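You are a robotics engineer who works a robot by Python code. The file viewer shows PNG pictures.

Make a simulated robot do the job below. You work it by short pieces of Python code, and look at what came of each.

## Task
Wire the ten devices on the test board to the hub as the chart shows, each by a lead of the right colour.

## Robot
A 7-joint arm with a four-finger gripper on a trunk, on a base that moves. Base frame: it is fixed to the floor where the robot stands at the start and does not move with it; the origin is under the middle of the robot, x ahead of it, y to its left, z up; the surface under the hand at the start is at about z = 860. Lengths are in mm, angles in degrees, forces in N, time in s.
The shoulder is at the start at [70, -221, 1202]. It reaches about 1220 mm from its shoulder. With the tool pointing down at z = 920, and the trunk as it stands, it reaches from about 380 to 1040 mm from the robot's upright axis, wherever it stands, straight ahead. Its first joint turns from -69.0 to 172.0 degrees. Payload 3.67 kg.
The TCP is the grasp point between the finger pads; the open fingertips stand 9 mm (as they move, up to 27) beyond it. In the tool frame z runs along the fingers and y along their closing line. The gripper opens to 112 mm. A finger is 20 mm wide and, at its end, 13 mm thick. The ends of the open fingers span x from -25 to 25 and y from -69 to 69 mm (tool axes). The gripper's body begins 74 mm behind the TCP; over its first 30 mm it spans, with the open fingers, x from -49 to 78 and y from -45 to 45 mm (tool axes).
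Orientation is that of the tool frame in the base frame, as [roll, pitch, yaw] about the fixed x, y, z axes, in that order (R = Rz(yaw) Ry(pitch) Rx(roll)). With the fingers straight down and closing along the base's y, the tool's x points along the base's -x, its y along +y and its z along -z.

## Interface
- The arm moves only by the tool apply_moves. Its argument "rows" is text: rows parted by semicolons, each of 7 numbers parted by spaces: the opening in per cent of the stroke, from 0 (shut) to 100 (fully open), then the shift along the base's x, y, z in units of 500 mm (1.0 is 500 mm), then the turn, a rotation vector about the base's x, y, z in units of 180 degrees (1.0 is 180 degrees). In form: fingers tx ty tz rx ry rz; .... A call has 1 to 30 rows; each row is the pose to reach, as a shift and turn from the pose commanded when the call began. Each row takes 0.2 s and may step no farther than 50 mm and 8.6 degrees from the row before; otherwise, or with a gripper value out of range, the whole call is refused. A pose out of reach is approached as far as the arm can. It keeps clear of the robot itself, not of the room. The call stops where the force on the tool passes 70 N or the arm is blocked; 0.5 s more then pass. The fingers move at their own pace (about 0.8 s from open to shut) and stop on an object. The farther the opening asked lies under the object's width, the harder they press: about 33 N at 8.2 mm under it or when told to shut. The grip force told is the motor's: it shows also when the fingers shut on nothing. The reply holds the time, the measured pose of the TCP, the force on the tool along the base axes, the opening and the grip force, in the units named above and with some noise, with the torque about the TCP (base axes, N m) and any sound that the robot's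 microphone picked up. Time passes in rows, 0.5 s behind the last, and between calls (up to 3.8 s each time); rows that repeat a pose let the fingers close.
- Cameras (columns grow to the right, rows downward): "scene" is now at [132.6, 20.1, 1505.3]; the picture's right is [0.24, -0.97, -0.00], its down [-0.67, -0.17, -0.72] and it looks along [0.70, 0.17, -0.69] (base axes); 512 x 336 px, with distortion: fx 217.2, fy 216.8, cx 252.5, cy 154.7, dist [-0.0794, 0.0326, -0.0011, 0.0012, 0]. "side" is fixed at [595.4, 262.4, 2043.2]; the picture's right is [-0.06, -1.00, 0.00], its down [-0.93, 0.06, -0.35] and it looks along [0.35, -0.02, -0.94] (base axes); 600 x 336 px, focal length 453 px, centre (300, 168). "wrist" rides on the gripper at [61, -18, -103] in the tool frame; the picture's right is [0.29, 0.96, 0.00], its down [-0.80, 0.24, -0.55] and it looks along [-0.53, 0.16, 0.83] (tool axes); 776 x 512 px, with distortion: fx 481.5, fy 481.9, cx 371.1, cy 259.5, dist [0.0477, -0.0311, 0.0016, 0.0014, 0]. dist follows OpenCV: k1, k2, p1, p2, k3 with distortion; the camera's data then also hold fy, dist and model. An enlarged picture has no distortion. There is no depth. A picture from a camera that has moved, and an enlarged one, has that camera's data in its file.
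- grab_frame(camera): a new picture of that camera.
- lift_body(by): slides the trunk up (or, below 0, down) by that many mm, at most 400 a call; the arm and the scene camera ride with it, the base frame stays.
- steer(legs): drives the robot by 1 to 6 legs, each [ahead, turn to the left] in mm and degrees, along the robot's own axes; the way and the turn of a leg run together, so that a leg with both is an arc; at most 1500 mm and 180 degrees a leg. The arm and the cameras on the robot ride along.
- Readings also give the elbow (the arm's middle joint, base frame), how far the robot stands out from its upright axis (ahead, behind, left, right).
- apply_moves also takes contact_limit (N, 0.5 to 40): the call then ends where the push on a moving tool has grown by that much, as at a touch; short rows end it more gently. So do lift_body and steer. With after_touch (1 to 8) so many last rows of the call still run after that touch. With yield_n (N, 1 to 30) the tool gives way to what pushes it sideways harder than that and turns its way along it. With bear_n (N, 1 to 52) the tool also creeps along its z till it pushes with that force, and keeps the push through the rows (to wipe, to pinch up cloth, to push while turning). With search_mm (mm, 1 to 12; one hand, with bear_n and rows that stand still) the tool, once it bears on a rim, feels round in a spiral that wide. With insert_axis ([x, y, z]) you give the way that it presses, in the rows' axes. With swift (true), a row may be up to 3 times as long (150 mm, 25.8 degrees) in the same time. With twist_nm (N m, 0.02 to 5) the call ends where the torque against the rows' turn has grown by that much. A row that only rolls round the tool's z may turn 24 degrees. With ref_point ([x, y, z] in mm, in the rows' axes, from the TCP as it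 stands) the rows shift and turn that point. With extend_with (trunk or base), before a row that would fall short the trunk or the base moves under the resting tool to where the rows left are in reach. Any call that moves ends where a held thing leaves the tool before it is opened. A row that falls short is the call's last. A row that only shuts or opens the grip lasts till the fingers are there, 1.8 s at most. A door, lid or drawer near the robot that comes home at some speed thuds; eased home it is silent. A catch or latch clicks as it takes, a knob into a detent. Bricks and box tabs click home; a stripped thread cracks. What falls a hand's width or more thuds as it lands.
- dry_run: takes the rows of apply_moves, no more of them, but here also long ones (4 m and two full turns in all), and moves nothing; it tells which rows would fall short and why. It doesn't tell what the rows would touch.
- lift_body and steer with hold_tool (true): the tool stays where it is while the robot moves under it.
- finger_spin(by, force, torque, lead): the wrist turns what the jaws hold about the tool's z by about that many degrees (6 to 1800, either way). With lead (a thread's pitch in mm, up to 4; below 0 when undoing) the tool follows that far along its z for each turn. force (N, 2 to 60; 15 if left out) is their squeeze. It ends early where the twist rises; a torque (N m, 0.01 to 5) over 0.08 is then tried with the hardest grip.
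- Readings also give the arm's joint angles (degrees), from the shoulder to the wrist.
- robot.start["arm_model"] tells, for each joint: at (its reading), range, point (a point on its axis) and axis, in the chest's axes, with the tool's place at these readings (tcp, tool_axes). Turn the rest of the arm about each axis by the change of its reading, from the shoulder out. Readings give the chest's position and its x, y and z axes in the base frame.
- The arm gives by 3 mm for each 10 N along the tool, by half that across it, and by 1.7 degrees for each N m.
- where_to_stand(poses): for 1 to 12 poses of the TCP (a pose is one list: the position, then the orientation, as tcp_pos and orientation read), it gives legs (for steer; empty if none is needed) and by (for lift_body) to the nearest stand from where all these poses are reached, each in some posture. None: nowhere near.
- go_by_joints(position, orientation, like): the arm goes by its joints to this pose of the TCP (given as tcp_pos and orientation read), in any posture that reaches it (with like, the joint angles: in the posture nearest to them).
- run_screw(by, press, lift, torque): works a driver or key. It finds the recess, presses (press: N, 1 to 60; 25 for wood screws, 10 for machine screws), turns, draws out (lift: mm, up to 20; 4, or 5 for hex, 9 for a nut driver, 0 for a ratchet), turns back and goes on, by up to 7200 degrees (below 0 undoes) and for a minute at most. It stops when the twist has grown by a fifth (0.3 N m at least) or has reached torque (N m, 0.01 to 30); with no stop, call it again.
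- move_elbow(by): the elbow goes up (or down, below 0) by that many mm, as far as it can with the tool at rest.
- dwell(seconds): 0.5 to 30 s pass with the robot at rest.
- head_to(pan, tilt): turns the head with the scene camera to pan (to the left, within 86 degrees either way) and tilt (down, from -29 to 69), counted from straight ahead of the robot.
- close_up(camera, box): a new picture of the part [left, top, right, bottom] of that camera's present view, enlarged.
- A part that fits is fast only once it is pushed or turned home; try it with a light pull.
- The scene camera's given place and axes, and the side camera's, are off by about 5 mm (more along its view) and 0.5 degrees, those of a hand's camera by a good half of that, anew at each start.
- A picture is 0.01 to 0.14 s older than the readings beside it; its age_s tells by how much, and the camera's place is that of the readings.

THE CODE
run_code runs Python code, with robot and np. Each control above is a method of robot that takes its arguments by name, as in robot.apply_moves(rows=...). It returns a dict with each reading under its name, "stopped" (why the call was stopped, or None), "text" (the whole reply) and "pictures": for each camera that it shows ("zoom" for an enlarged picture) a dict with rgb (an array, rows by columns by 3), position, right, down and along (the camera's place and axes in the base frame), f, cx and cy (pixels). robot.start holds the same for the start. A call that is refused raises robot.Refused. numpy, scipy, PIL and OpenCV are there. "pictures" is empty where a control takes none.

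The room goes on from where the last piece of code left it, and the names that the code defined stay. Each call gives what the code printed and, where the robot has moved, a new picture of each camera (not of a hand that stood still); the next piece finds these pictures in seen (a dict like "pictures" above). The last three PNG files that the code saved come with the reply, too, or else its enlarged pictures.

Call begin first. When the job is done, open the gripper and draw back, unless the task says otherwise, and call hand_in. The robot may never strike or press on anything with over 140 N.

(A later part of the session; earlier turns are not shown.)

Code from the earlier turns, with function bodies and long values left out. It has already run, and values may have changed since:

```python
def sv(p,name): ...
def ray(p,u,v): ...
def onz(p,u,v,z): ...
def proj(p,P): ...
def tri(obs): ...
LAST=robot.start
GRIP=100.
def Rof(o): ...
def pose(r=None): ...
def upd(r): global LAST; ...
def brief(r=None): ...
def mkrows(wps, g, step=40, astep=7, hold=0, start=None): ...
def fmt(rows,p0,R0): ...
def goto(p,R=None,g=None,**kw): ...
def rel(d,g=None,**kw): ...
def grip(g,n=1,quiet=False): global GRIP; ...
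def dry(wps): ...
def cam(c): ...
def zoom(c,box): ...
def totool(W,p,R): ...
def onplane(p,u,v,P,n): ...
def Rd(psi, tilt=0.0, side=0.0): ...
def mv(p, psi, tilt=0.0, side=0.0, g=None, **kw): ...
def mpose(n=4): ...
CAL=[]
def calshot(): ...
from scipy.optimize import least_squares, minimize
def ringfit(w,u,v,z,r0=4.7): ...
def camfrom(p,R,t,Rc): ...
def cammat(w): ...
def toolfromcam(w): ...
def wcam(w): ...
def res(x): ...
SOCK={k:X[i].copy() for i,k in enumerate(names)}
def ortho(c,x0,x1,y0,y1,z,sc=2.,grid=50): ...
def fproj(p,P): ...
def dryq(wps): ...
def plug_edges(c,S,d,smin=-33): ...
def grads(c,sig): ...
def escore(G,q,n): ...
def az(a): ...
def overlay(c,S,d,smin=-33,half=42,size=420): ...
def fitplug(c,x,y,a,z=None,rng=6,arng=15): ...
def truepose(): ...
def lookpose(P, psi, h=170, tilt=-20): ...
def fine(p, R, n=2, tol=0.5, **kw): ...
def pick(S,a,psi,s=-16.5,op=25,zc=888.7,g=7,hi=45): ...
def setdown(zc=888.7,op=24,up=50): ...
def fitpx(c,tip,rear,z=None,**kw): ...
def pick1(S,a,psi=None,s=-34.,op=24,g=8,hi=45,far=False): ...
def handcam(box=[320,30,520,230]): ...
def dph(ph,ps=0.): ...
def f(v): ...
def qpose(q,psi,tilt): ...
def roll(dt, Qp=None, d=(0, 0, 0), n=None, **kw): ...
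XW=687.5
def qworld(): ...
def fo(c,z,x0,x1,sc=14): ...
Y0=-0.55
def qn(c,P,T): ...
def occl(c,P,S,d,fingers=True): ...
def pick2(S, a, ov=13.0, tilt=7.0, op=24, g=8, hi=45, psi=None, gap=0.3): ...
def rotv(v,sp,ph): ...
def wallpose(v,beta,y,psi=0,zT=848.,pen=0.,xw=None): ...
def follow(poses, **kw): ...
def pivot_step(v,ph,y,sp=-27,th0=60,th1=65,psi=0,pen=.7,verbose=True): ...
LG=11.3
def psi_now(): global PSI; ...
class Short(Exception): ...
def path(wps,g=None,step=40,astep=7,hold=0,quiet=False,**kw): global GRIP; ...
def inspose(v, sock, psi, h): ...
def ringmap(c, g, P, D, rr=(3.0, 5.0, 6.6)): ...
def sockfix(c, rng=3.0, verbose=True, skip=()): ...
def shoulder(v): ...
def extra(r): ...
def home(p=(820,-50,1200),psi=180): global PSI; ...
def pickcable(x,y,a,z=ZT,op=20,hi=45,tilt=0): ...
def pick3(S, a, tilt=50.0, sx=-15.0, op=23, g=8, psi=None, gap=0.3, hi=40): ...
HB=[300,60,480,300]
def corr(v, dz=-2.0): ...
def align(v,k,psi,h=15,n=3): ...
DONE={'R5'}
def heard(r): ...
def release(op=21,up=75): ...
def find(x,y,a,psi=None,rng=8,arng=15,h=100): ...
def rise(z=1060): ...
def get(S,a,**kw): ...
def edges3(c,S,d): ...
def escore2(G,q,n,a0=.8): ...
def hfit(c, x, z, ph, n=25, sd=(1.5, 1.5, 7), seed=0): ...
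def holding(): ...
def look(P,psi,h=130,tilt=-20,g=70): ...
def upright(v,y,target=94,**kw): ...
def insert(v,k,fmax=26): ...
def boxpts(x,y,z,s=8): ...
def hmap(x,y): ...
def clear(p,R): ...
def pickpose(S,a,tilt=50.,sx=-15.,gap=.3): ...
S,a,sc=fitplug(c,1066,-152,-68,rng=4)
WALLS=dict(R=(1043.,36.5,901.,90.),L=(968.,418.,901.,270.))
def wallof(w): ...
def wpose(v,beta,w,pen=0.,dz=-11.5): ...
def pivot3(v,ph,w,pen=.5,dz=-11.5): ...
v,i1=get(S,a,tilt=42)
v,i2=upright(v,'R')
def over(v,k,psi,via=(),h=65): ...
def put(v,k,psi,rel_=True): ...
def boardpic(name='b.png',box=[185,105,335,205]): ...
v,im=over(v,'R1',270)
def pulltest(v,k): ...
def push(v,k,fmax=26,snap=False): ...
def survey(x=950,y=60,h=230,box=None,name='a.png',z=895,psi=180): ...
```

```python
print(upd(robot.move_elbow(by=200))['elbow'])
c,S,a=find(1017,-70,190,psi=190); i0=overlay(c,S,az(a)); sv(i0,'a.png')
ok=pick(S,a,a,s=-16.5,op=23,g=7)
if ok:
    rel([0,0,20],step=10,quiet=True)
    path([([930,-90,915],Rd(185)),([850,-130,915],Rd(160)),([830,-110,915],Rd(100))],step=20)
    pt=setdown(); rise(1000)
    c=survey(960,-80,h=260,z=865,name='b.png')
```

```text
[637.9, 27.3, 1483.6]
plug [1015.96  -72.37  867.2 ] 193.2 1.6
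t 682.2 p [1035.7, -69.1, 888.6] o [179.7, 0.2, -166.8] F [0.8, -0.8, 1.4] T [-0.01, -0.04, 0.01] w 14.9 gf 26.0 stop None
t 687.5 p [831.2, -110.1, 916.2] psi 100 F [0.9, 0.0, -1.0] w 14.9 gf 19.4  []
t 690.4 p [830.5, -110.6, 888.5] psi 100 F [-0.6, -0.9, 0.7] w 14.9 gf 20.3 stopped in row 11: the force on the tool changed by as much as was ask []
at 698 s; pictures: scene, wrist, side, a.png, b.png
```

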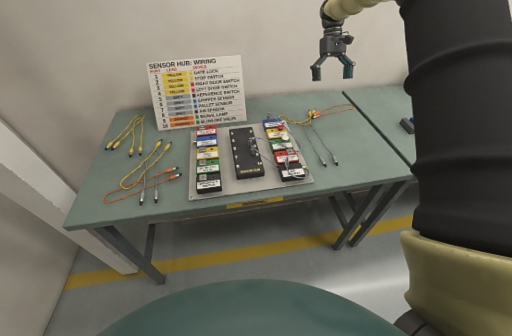

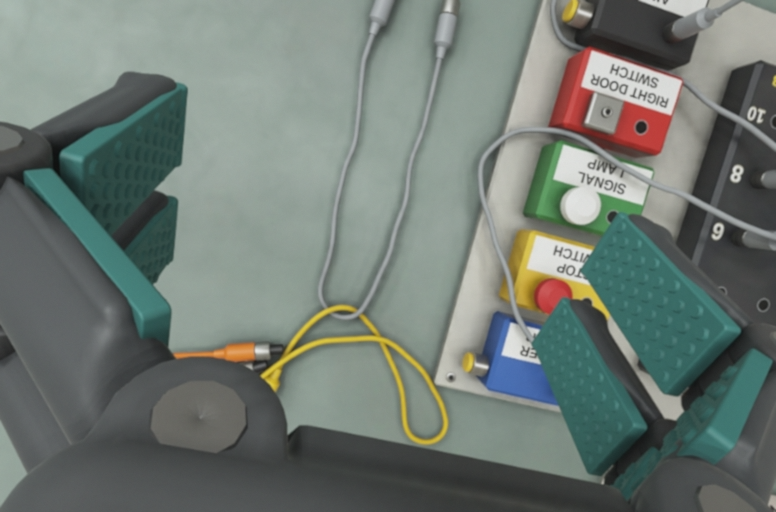

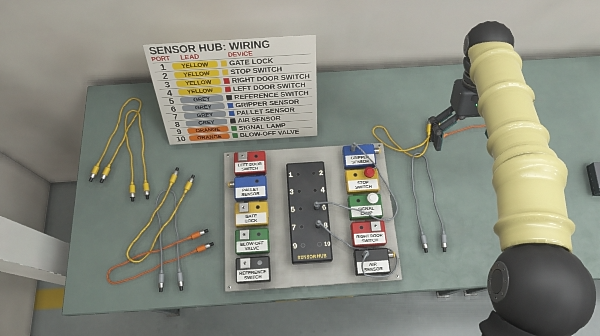

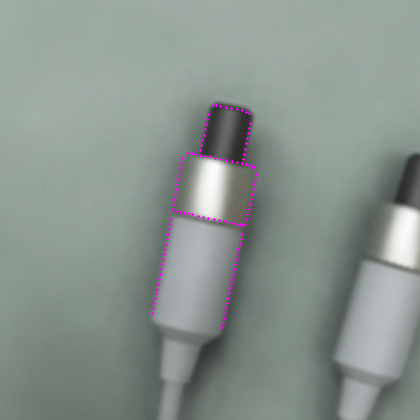

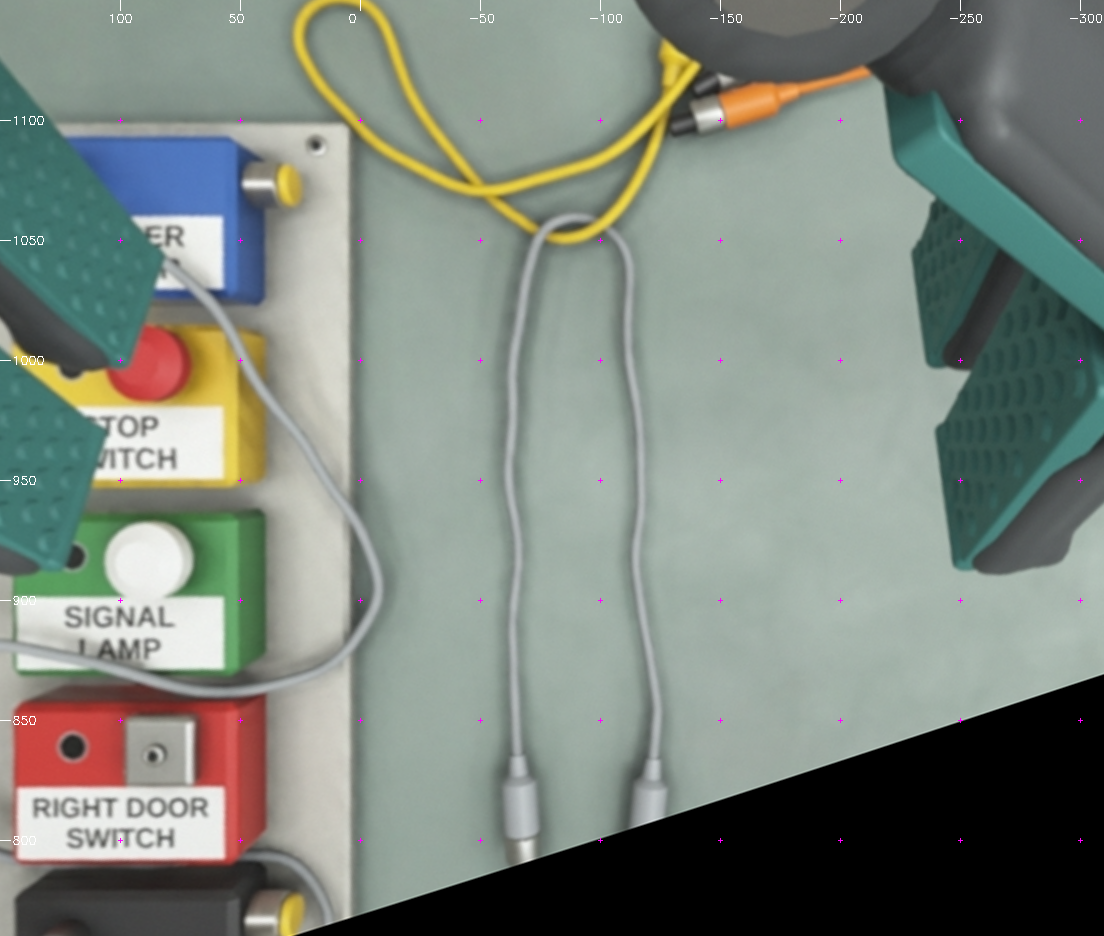

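```python
c,S,a=find(790,-68,183,psi=180); i0=overlay(c,S,az(a)); sv(i0,'a.png')
a=a%360
for t in (50,42):
    p,R=pickpose(S,a,t); print(clear(p,R)); dry([(p+[0,0,120],Rd(120)),(p+[0,0,100],Rd(60,20)),(p+[0,0,60],R),(p,R)])
```

```text
plug [793.15 -69.61 867.2 ] 184.2 1.59
{'fing': (3.4, [816.0, -43.0, 863.0]), 'body': (19.2, [949.0, -8.0, 879.0])}
every row is in reach
{'fing': (3.9, [817.0, -43.0, 864.0]), 'body': (38.4, [947.0, -9.0, 898.0])}
every row is in reach
at 700 s; pictures: scene, wrist, side, a.png
```

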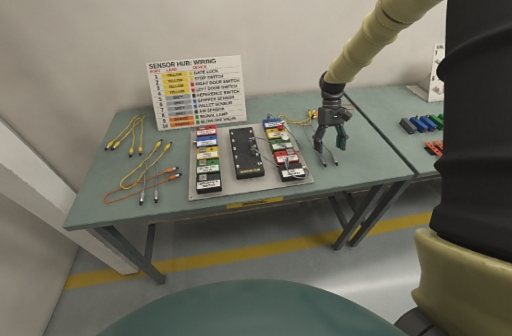

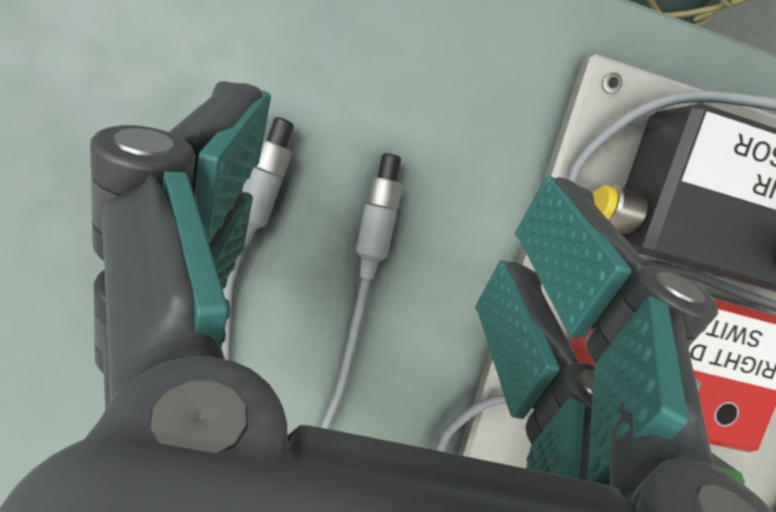

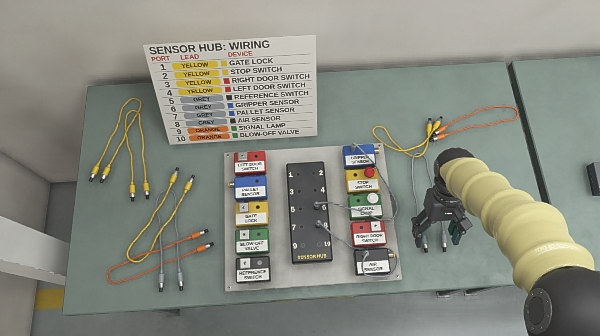

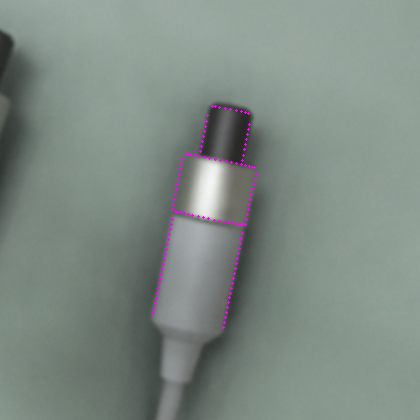

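```python
def get(S,a,tilt=45,psi=None,**kw):
    psi=(a+180)%360 if psi is None else psi
    p,R=pickpose(S,a,tilt); cl=clear(p,R); print(cl)
    if cl['body'][0]<14: raise RuntimeError('body too low')
    if abs(psi-psi_now())>30: rise(p[2]+130); mv(p+[0,0,130],psi,tilt*.7,g=23,quiet=True)
    v=pick3(S,a,tilt=tilt,psi=psi,**kw)
    if v is None: raise RuntimeError('not down')
    rel([0,0,45],step=15,quiet=True)
    v2,im=hfit(handcam(HB),*v,n=15,sd=(1.5,1.5,4)); print('expected',v,'fit',v2)
    return v2,im
v,i1=get(S,a,tilt=42); sv(i1,'b.png')
path([([850,-60,1080],Rd(40,20)),([950,-50,1170],Rd(100,10)),([1040,-60,1230],Rd(160,20)),([1080,-80,1300],Rd(180,30))],step=18)
sv(zoom('scene',[255,60,385,180]),'a.png')
```

```text
{'fing': (3.9, [817.0, -43.0, 864.0]), 'body': (38.4, [947.0, -9.0, 898.0])}
at grip [-0.11  1.02  0.08] True shoulder in hand [ 3.37  0.4  37.08]
t 713.5 p [816.1, -67.2, 898.7] o [179.6, 42.0, 3.8] F [-0.3, -0.3, -0.6] T [0.0, 0.03, 0.0] w 15.0 gf 18.9 stop None
hand fit [(0.6, [2.5, 37.7, 138.0]), (0.6, [2.5, 37.7, 138.0]), (0.6, [2.5, 37.7, 138.0])]
expected [  3.37  37.08 138.  ] fit [  2.49  37.72 138.02]
t 721.8 p [1078.3, -80.6, 1299.3] psi 180 F [0.3, -1.2, -0.1] w 15.0 gf 18.4  []
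at 722 s; pictures: scene, wrist, side, b.png, a.png
```

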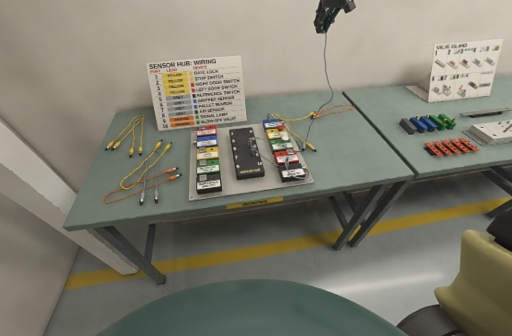

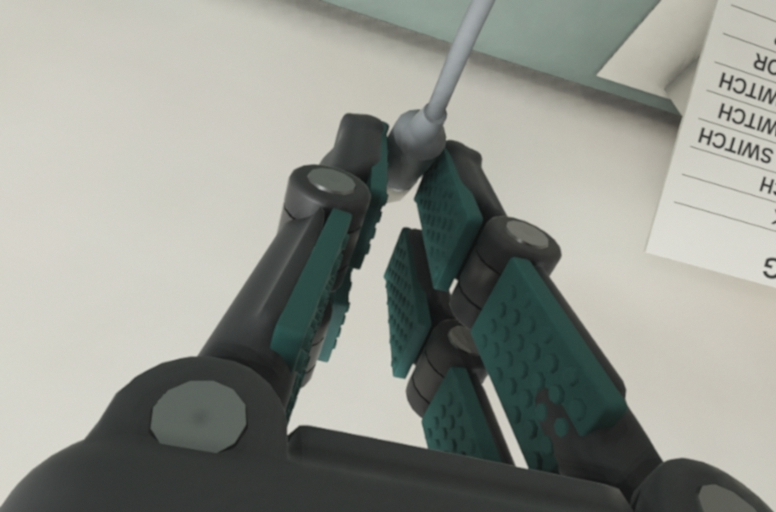

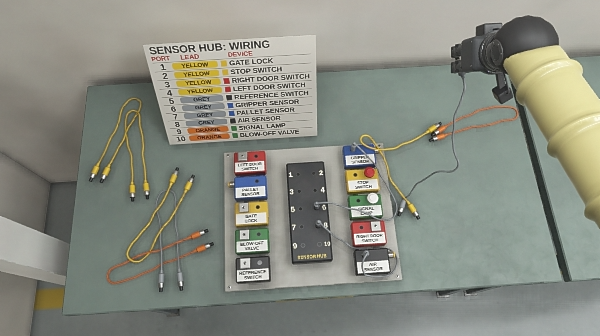

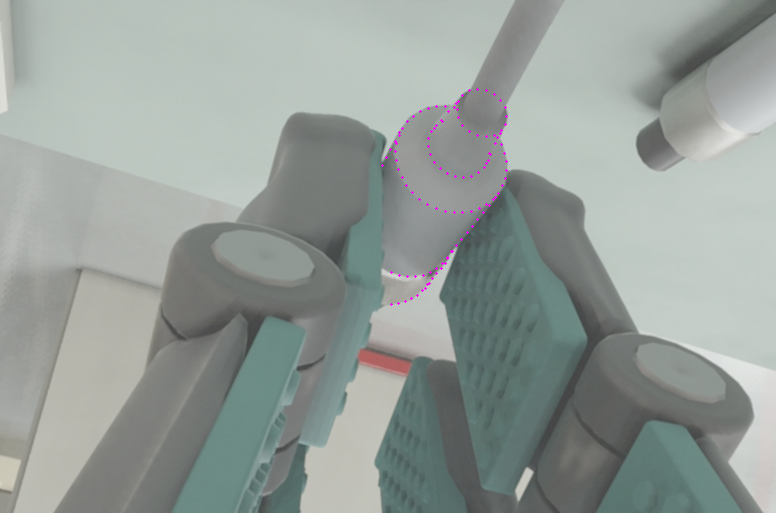

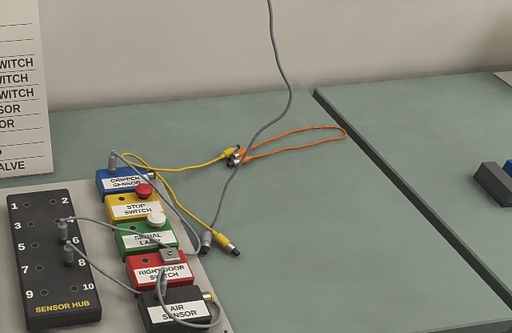

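```python
sv(zoom('side',[345,120,465,230]),'a.png'); sv(zoom('scene',[290,125,335,165]),'b.png')
```

```text
at 726 s; pictures: a.png, b.png
```

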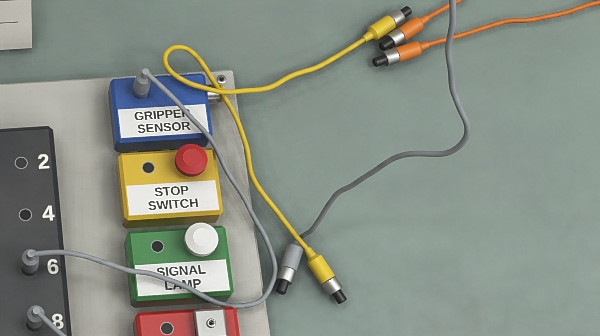

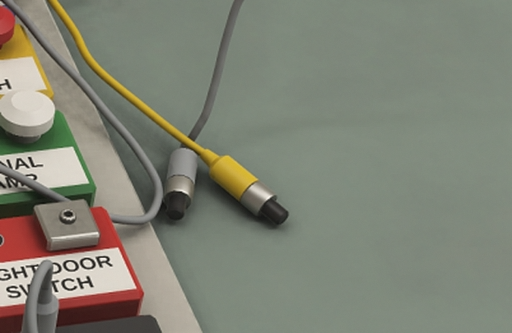

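```python
path([([1020,-300,1280],Rd(190,30)),([950,-330,1350],Rd(190,30)),([900,-260,1480],Rd(190,30))],step=15,hold=4)
sv(zoom('side',[345,100,545,260]),'a.png')
```

```text
t 735.5 p [898.8, -260.6, 1482.1] psi 190 F [-0.1, -0.9, 0.5] w 15.0 gf 19.0  []
at 736 s; pictures: scene, wrist, side, a.png
```

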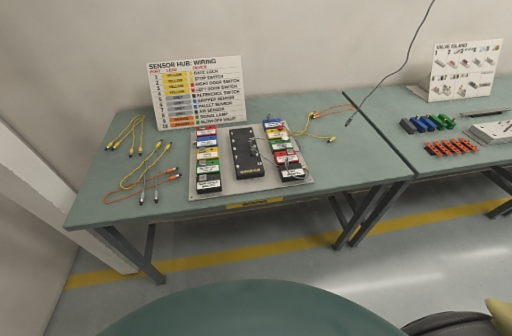

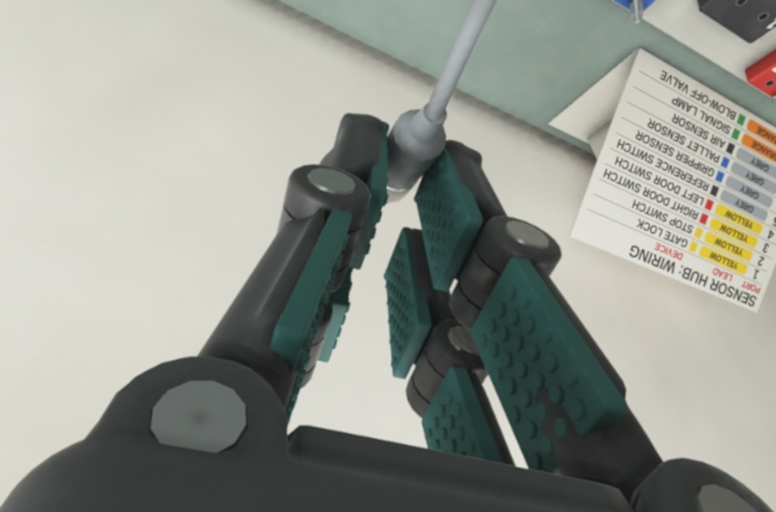

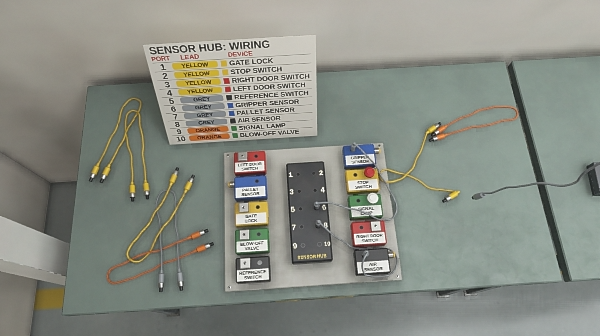

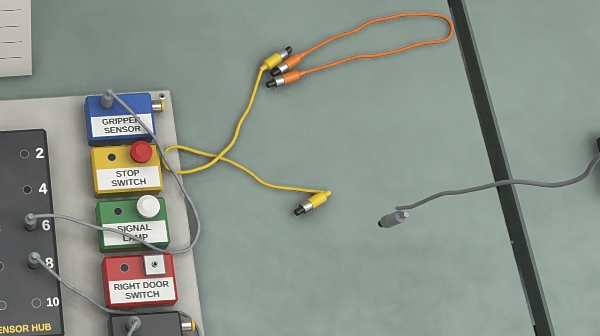

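```python
i1=ortho(wcam(CAL[0][0]),930,1050,160,295,901,4,10); i2=ortho(wcam(CAL[4][0]),930,1050,160,295,866,4,10); i3=ortho(wcam(CAL[3][0]),930,1050,160,295,866,4,10)
print(CAL[0][0]['position'],CAL[4][0]['position'],CAL[3][0]['position'])
sv(np.hstack([i1,i2,i3]),'a.png')
```

```text
[ 759.7  168.6 1205.4] [ 946.2   60.3 1185.6] [ 870.7  398.4 1181.8]
at 736 s; pictures: a.png
```

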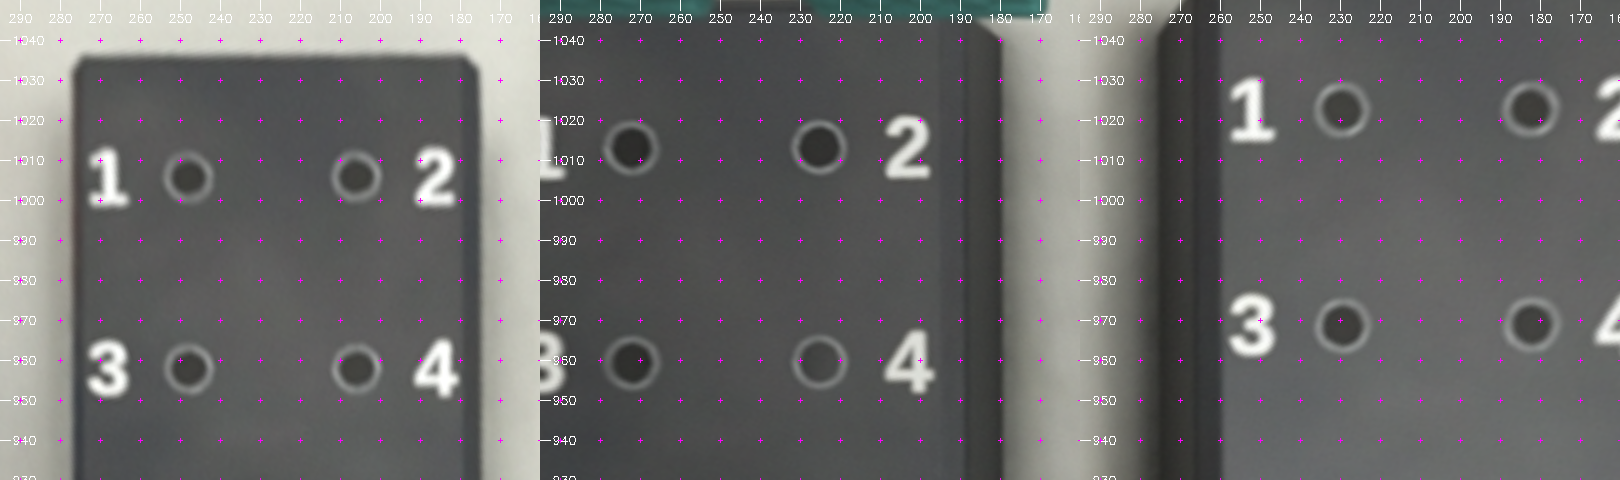

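```python
WALLS.update(HR=(985.,177.5,901.,90.),HL=(985.,277.,901.,270.))
path([([850,-220,1470],Rd(200,25)),([850,-170,1370],Rd(220,15)),([930,0,1270],Rd(250,5)),([985,130,1080],Rd(270,0))],step=20)
sv(zoom('scene',[225,90,365,210]),'b.png')
v,i2=upright(v,'HR',target=96)
v,im=over(v,'h7',270,via=[(960,200,1040,270)]); sv(np.hstack([i2,im[:,250:650]]),'a.png')
boardpic('c.png',[225,105,365,210])
```

```text
t 747.2 p [989.7, 129.6, 1078.3] psi 270 F [0.5, 0.8, -0.2] w 15.0 gf 18.9  []
F [0.4, 0.5, -0.4] 15.0 4.9
hand fit [(0.55, [16.1, 44.4, 94.3]), (0.55, [16.0, 44.5, 94.3]), (0.55, [16.1, 44.4, 94.3])]
wanted [14.16 43.67 96.  ] got [16.06 44.44 94.26]
hand fit [(0.52, [16.1, 44.1, 94.7]), (0.52, [16.0, 44.0, 94.8]), (0.52, [16.1, 44.0, 94.7])]
clear {'fing': (19.5, [887.0, 282.0, 921.0]), 'body': (78.7, [907.0, 210.0, 1025.0])}
hand fit [(0.53, [16.1, 44.2, 94.4]), (0.52, [16.1, 44.2, 94.4]), (0.51, [16.1, 45.0, 93.9])]
at 765 s; pictures: scene, wrist, side, b.png, a.png, c.png
```

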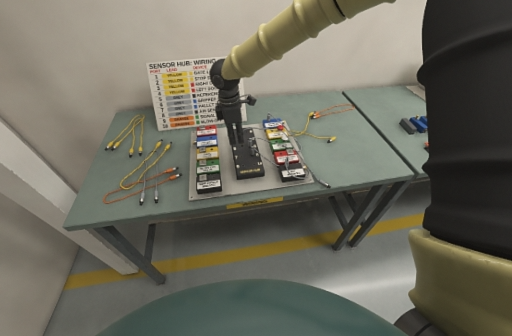

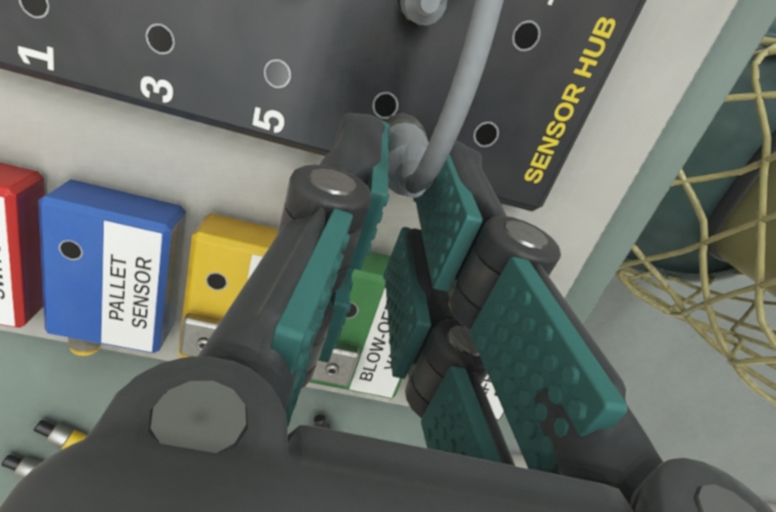

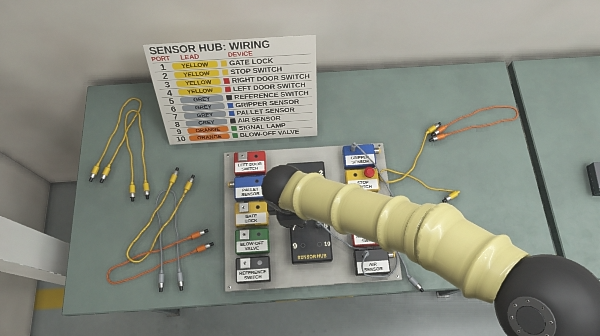

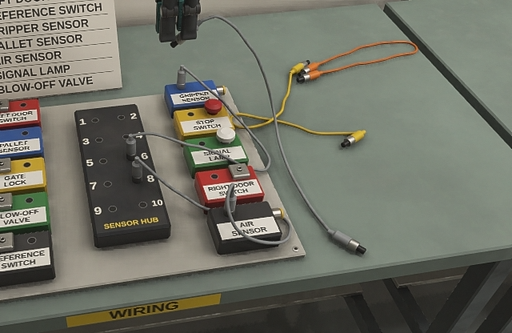

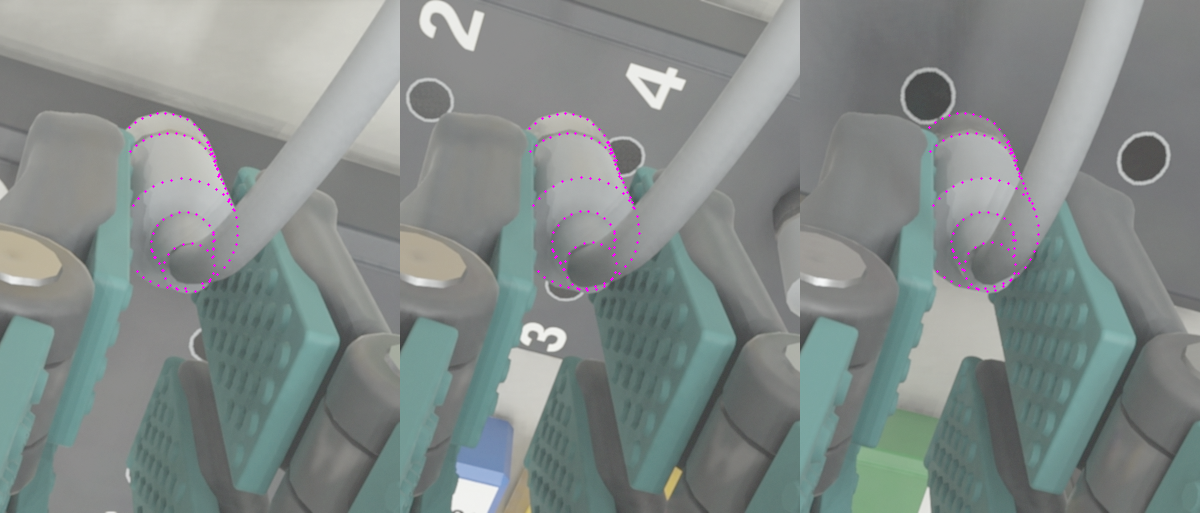

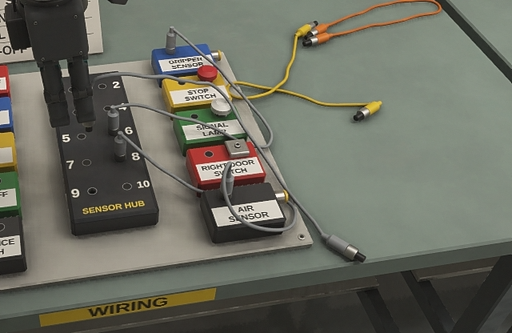

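```python
p,R=inspose(v,SOCK['h7'],320,65)
path([(pose()[0]+[40,20,130],Rd(290,-4)),(p+[60,-30,200],R),(p+[30,-10,100],R),(p,R)],step=18)
print(clear(*inspose(v,SOCK['h7'],320,0)))
boardpic('c.png',[225,105,365,210])
```

```text
t 770.5 p [845.2, 260.8, 1007.9] psi 320 F [-0.1, -1.2, 0.4] w 14.4 gf 33.0  []
{'fing': (19.1, [836.0, 284.0, 920.0]), 'body': (77.6, [866.0, 215.0, 1024.0])}
at 771 s; pictures: scene, wrist, side, c.png
```

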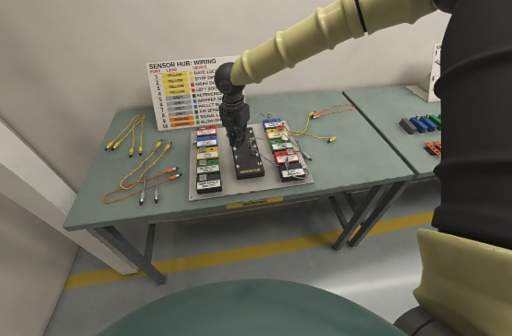

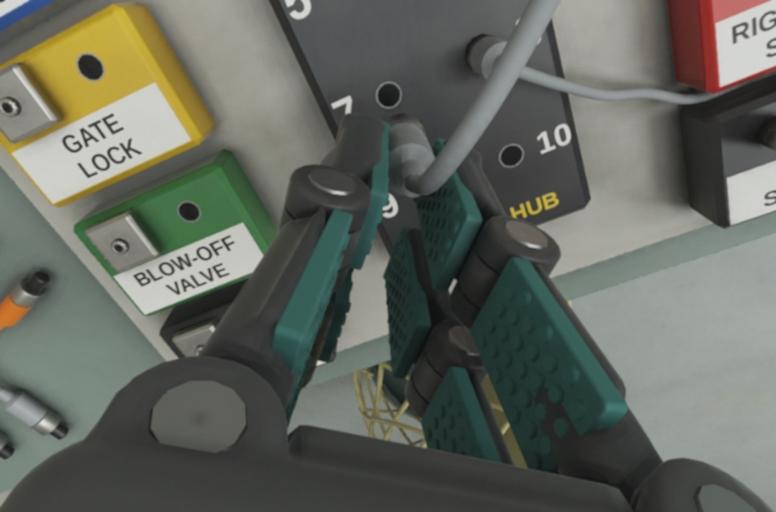

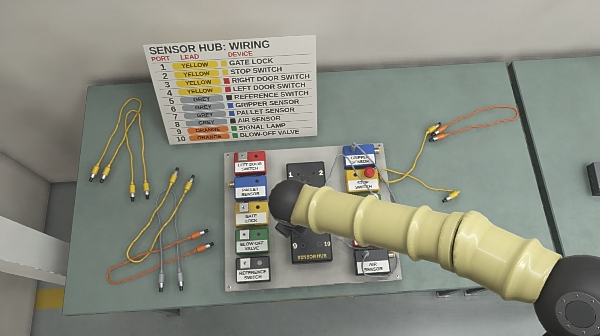

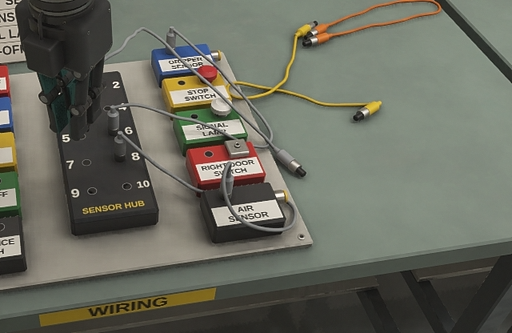

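```python
v,im=hfit(handcam(HB),*v,n=15,sd=(1,1.5,3))
if put(v,'h7',320):
    rise(1100); c=survey(900,60,z=870)
boardpic('c.png',[225,105,365,210])
```

```text
hand fit [(0.52, [16.2, 44.5, 94.2]), (0.52, [16.2, 44.4, 94.2]), (0.52, [16.2, 44.4, 94.2])]
{'h10': ([-0.7, -0.7], 40), 'L3': ([-0.4, -0.6], 35), 'L4': ([-0.7, -0.4], 21)}
align err [-1.35  0.18 -0.86] tilt err [-0.36 -0.13 -0.22]
t 776.5 p [847.3, 262.8, 948.4] psi 320 F [-0.5, 0.4, -1.9] w 14.4 gf 32.5 stopped in row 9: the force on the tool changed by as much as was aske []
first stop [-0.28  0.24  7.14] [-0.5, 0.4, -1.9] []
search ['the tool went since the first touch: [0.2, -2.9, -4.8]', 'heard: snap', 'stopped in row 5: it sank and bears again, or is held from two sides; the commanded pose is now the measured one'] [-0.4, 0.7, 0.1] [ 2.37 -1.29  0.56]
push [2.1, 5.1, 9.3, 10.2, 12.5, 16.4] [-4.1, -0.8, 16.4] [ 1.55 -0.68 -0.39]
pull [7.9, 1.8, 0.5, -1.6, -5.1] [ 0.71 -0.75 -1.31]
h7 seated
at 808 s; pictures: scene, wrist, side, a.png, c.png
```

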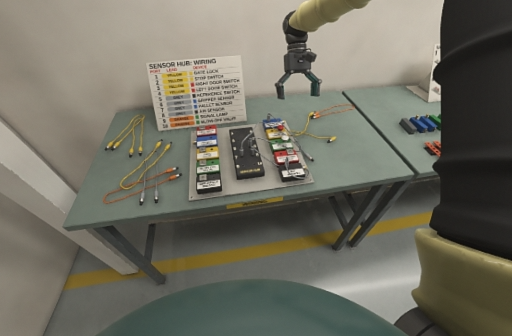

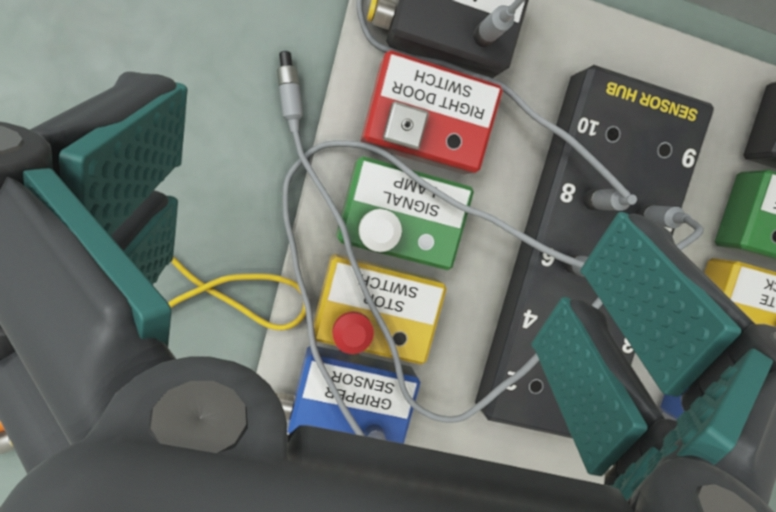

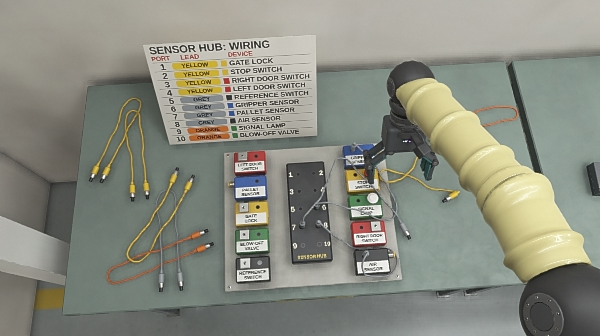

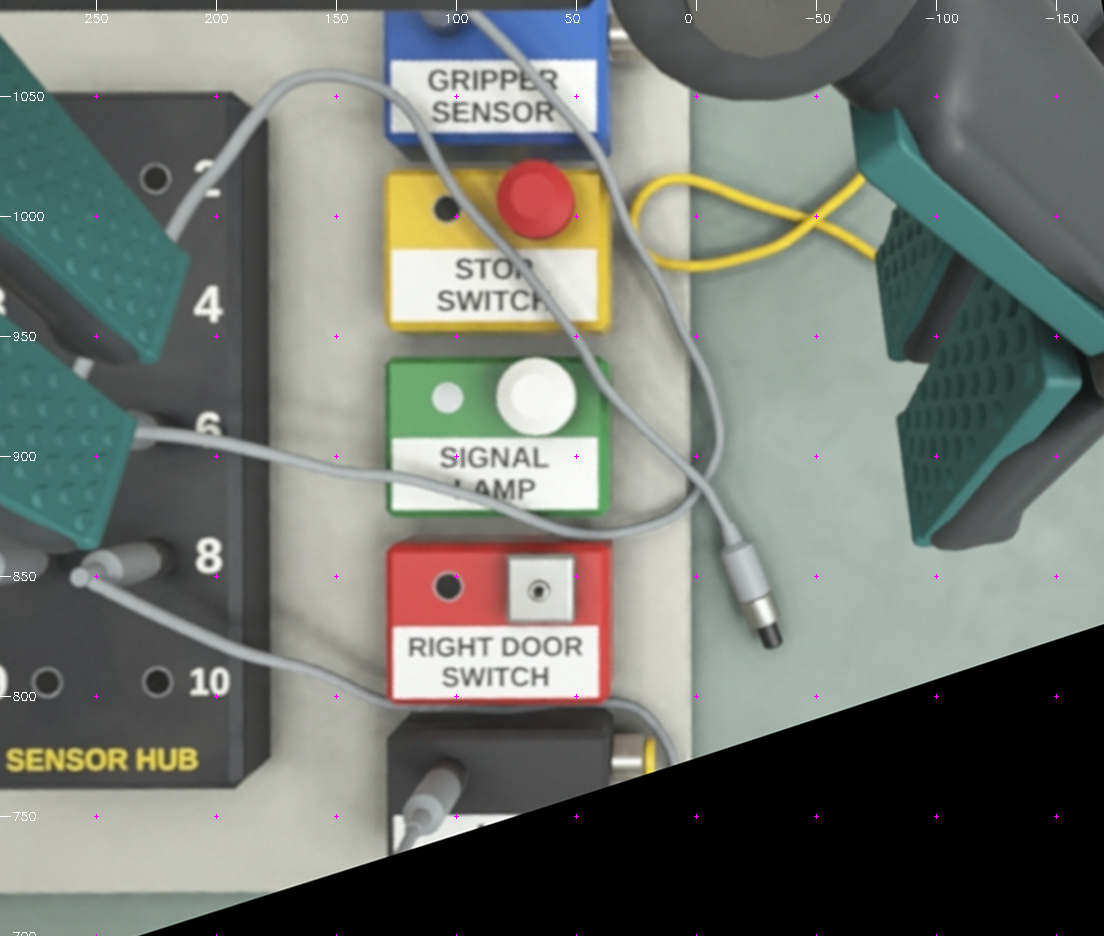

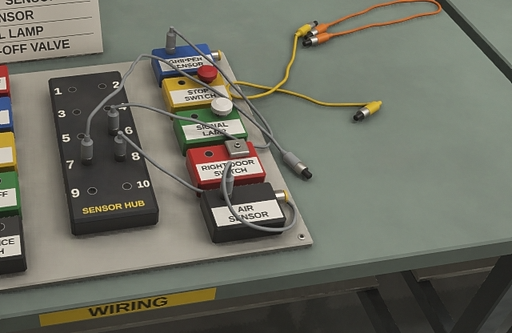

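```python
def dvec(a,e): return np.array([np.cos(np.radians(a))*np.cos(np.radians(e)),np.sin(np.radians(a))*np.cos(np.radians(e)),np.sin(np.radians(e))])
def fit3d(cs,S,a,e=0,n=250,sd=(3,3,4,6,10)):
    rs=np.random.RandomState(1); sd=np.array(sd,float); v0=np.r_[S,a,e]; GG=[]
    for k in (.8,.35):
        GG.append([grads(c,max(.8,k*c['f']/np.linalg.norm(S-c['position']))) for c in cs])
    def f(v,Gs): return -np.mean([escore(G,*plug_edges(c,v[:3],dvec(v[3],v[4]))) for c,G in zip(cs,Gs)])
    cand=[v0]+[v0+rs.randn(5)*sd for i in range(n)]; cand.sort(key=lambda v:f(v,GG[0])); out=[]
    for v in cand[:4]:
        for Gs,k in zip(GG,(1,.4)):
            s=minimize(f,v,args=(Gs,),method='Nelder-Mead',options=dict(initial_simplex=[v]+[v+np.eye(5)[i]*k*[1.2,1.2,2,4,5][i] for i in range(5)],xatol=.08,fatol=2e-3)); v=s.x
        out.append((s.fun,v))
    out.sort(key=lambda t:t[0]); v=out[0][1]; print('3d',[(round(float(-q),2),np.round(w,1).tolist()) for q,w in out[:2]])
    return v[:3],v[3]%360,v[4],np.hstack([overlay(c,v[:3],dvec(v[3],v[4])) for c in cs])
def insert(v,k,fmax=26):
    h=lambda: (shoulder(v)-SOCK[k])
    r=rel([0,0,-(h()[2]+1)],step=1.3,contact_limit=5,quiet=True); d=h(); print('first stop',d,r['force'],heard(r))
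    snap=any('snap' in s for s in heard(r))
    if d[2]>13: print('on something'); return False
    if d[2]>8.6:
        r=upd(robot.apply_moves(rows='; '.join(['%.2f 0 0 0 0 0 0'%GRIP]*5),bear_n=9,search_mm=3,insert_axis=[0,0,-1])); d2=h()
        print('search',extra(r),r['force'],d2); snap|=any('snap' in s for s in heard(r))
        if d2[2]>6.5 and d[2]-d2[2]<2: return False
    return push(v,k,fmax,snap)
c1=look([845,-25],200,h=110,tilt=-25); c2=look([845,-25],270,h=110,tilt=-5)
S,a,e,im=fit3d([c1,c2],np.array([835,-27,869.]),197,-8); sv(im,'a.png')
```

```text
3d [(1.59, [830.0, -28.8, 869.1, 202.3, 1.6]), (1.59, [830.1, -28.8, 869.2, 202.0, 1.2])]
at 814 s; pictures: scene, wrist, side, a.png
```

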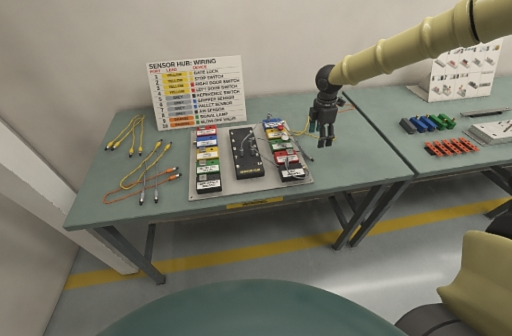

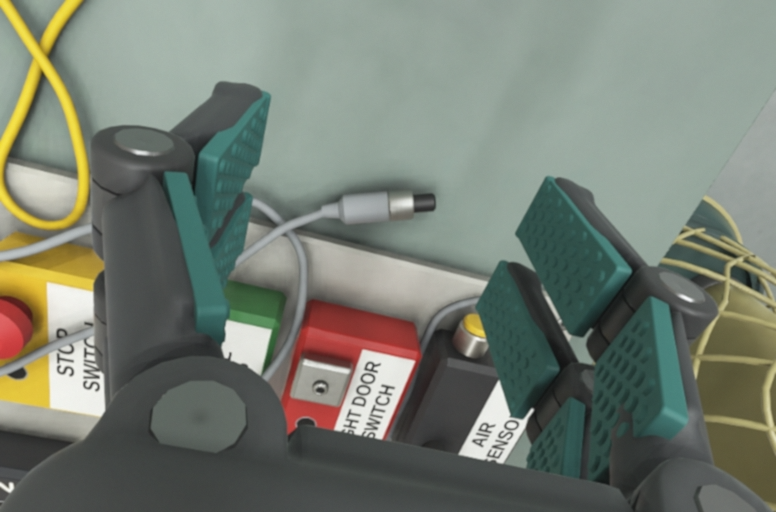

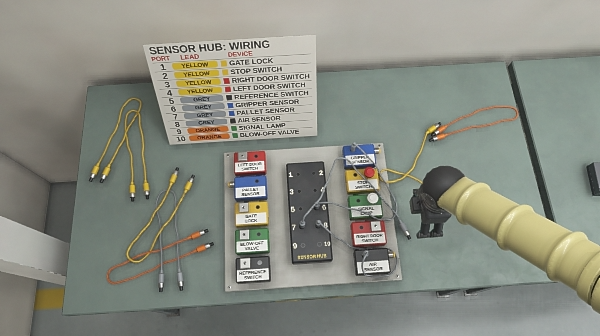

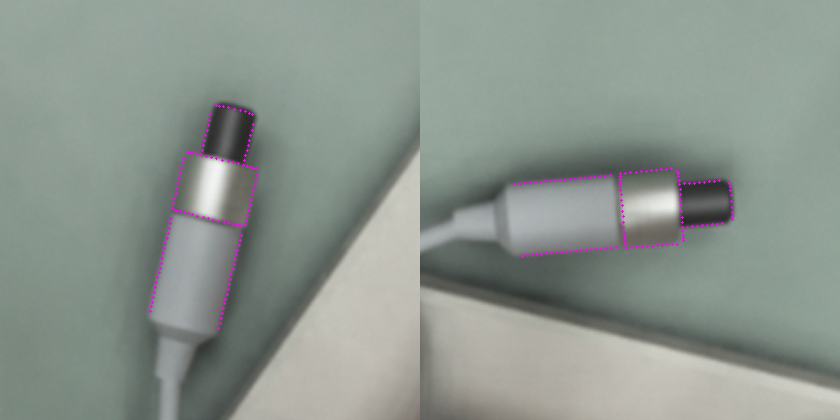

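```python
S[2]=867.2
ok=pick(S,a,a,s=4,op=23,g=7,hi=70)
if ok:
    rel([0,0,60],step=15,quiet=True)
    path([([830,-90,1010],Rd(235)),([830,-170,980],Rd(262)),([830,-195,915],Rd(262))],step=18)
    pt=setdown(); rise(980)
    c,S,a=find(pt[0],pt[1]+4,262,psi=180,rng=9,arng=25); sv(overlay(c,S,az(a)),'a.png'); print(clear(*pickpose(S,a,45)))
```

```text
t 820.2 p [827.1, -28.7, 892.1] psi 202 F [-1.7, -1.7, 0.4] w 25.4 gf 0.0 stopped in row 4: the force on the tool changed by as much as was aske []
touched early at [-0.55  0.89  3.62]
at 820 s; pictures: scene, wrist, side
```

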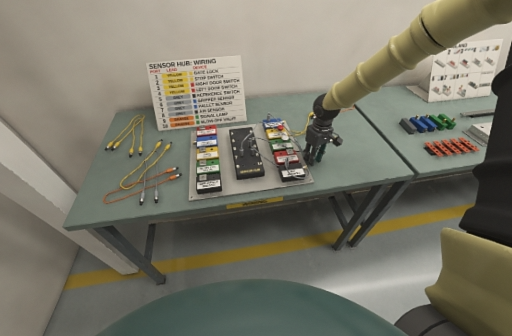

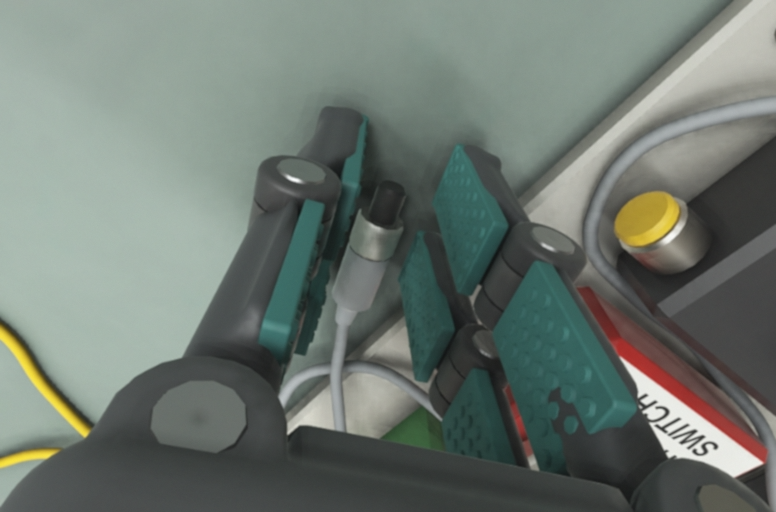

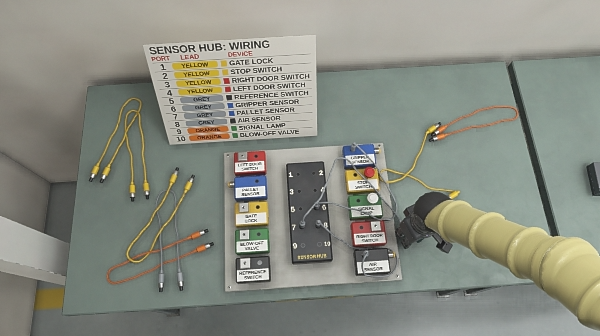

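```python
rel([0.5,-1.5,1],quiet=True); grip(17,2,True); r=rel([0,0,-4],step=1.2,contact_limit=4); grip(7,2)
rel([0,0,60],step=15,quiet=True); sv(cam('wrist')['rgb'],'b.png')
if LAST['gripper_width']>12:
    path([([830,-90,1010],Rd(235)),([830,-170,980],Rd(262)),([830,-195,915],Rd(262))],step=18)
    pt=setdown(); rise(980)
    c,S,a=find(pt[0],pt[1]+4,262,psi=180,rng=9,arng=25); sv(overlay(c,S,az(a)),'a.png'); print(clear(*pickpose(S,a,45)))
```

```text
t 822.8 p [827.7, -30.5, 889.4] psi 202 F [0.8, 0.0, 0.9] w 18.9 gf 0.0  []
t 823.9 p [827.9, -30.5, 889.4] o [179.9, 0.6, -157.7] F [0.1, -0.5, 0.4] T [-0.02, 0.0, 0.01] w 14.4 gf 20.8 stop None
t 828.5 p [830.3, -195.8, 916.5] psi 262 F [-0.6, 1.5, -0.6] w 14.4 gf 21.0  []
t 831.2 p [830.8, -193.7, 889.1] psi 262 F [-0.8, -0.7, 1.4] w 14.4 gf 20.3 stopped in row 11: the force on the tool changed by as much as was ask []
plug [ 831.11 -188.62  867.2 ] 257.9 1.56
{'fing': (3.7, [813.0, -158.0, 864.0]), 'body': (31.3, [816.0, -23.0, 891.0])}
at 839 s; pictures: scene, wrist, side, b.png, a.png
```

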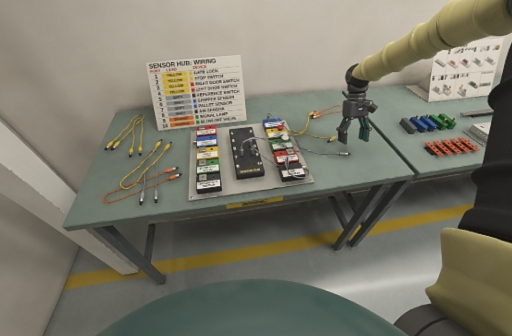

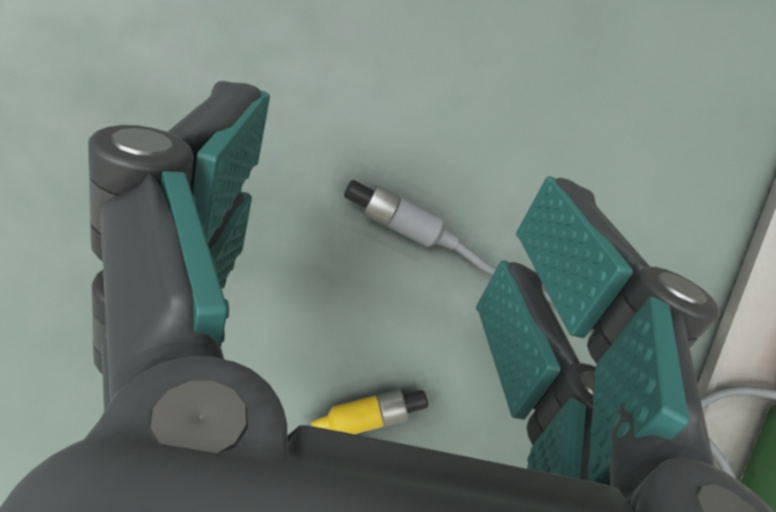

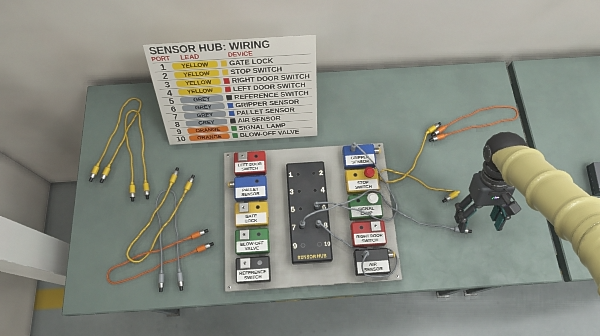

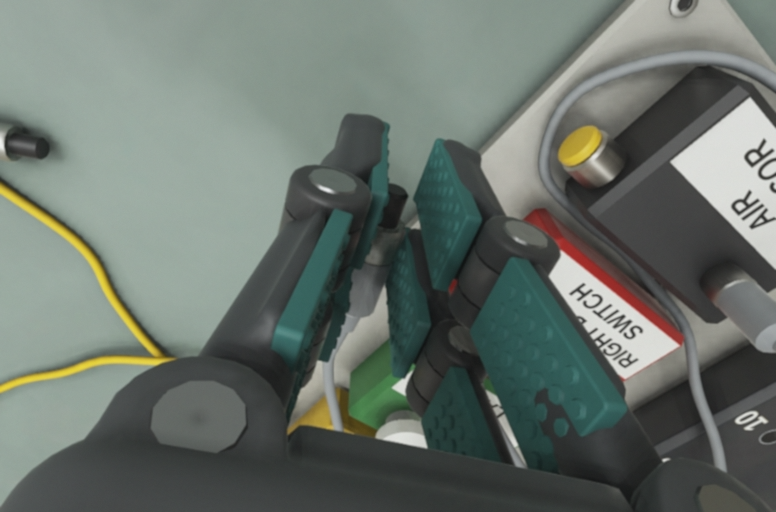

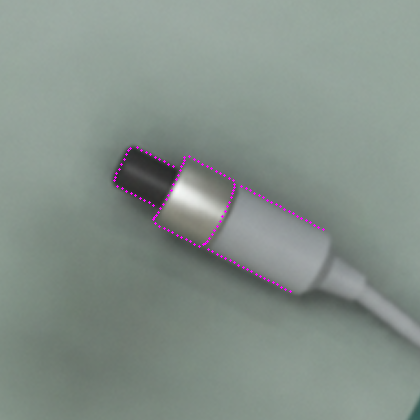

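```python
v,i1=get(S,a,tilt=43)
path([([840,-110,1100],Rd(80,25)),([860,80,1270],Rd(85,10)),([870,300,1310],Rd(90,0)),([890,520,1190],Rd(90,0)),([930,600,1040],Rd(90,0)),([968,480,990],Rd(90,-3))],step=22)
boardpic('b.png',[160,100,310,210])
v,i2=upright(v,'L',target=96)
v,im=over(v,'L2',90); sv(np.hstack([i1[:,250:650],i2,im[:,250:650]]),'a.png')
boardpic('c.png',[160,100,310,210])
```

```text
{'fing': (3.8, [813.0, -158.0, 864.0]), 'body': (36.0, [816.0, -23.0, 896.0])}
at grip [ 0.16 -0.47  1.27] False shoulder in hand [ 4.98 -0.8  37.86]
t 850.0 p [834.4, -167.2, 896.9] o [-180.0, 43.2, 77.6] F [0.7, -1.1, 0.6] T [-0.01, -0.02, -0.01] w 14.7 gf 19.5 stop None
hand fit [(0.6, [5.2, 35.7, 136.0]), (0.6, [5.2, 35.7, 135.9]), (0.6, [5.2, 35.7, 135.9])]
expected [  4.98  37.86 137.  ] fit [  5.19  35.66 135.99]
t 863.7 p [967.1, 480.7, 990.3] psi 90 F [0.2, -0.4, 0.0] w 14.7 gf 19.0  []
F [-0.5, 1.1, -0.4] 14.7 5.0
hand fit [(0.58, [16.6, 40.5, 92.5]), (0.58, [16.6, 40.4, 92.5]), (0.58, [16.6, 40.4, 92.5])]
wanted [14.18 40.05 96.  ] got [16.55 40.46 92.49]
hand fit [(0.52, [16.3, 40.4, 92.8]), (0.52, [16.3, 40.5, 92.8]), (0.52, [16.3, 40.5, 92.8])]
clear {'fing': (17.4, [969.0, 335.0, 918.0]), 'body': (115.4, [949.0, 334.0, 1016.0])}
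hand fit [(0.51, [16.7, 40.3, 92.5]), (0.51, [16.7, 40.3, 92.5]), (0.51, [16.7, 40.3, 92.4])]
at 878 s; pictures: scene, wrist, side, b.png, a.png, c.png
```

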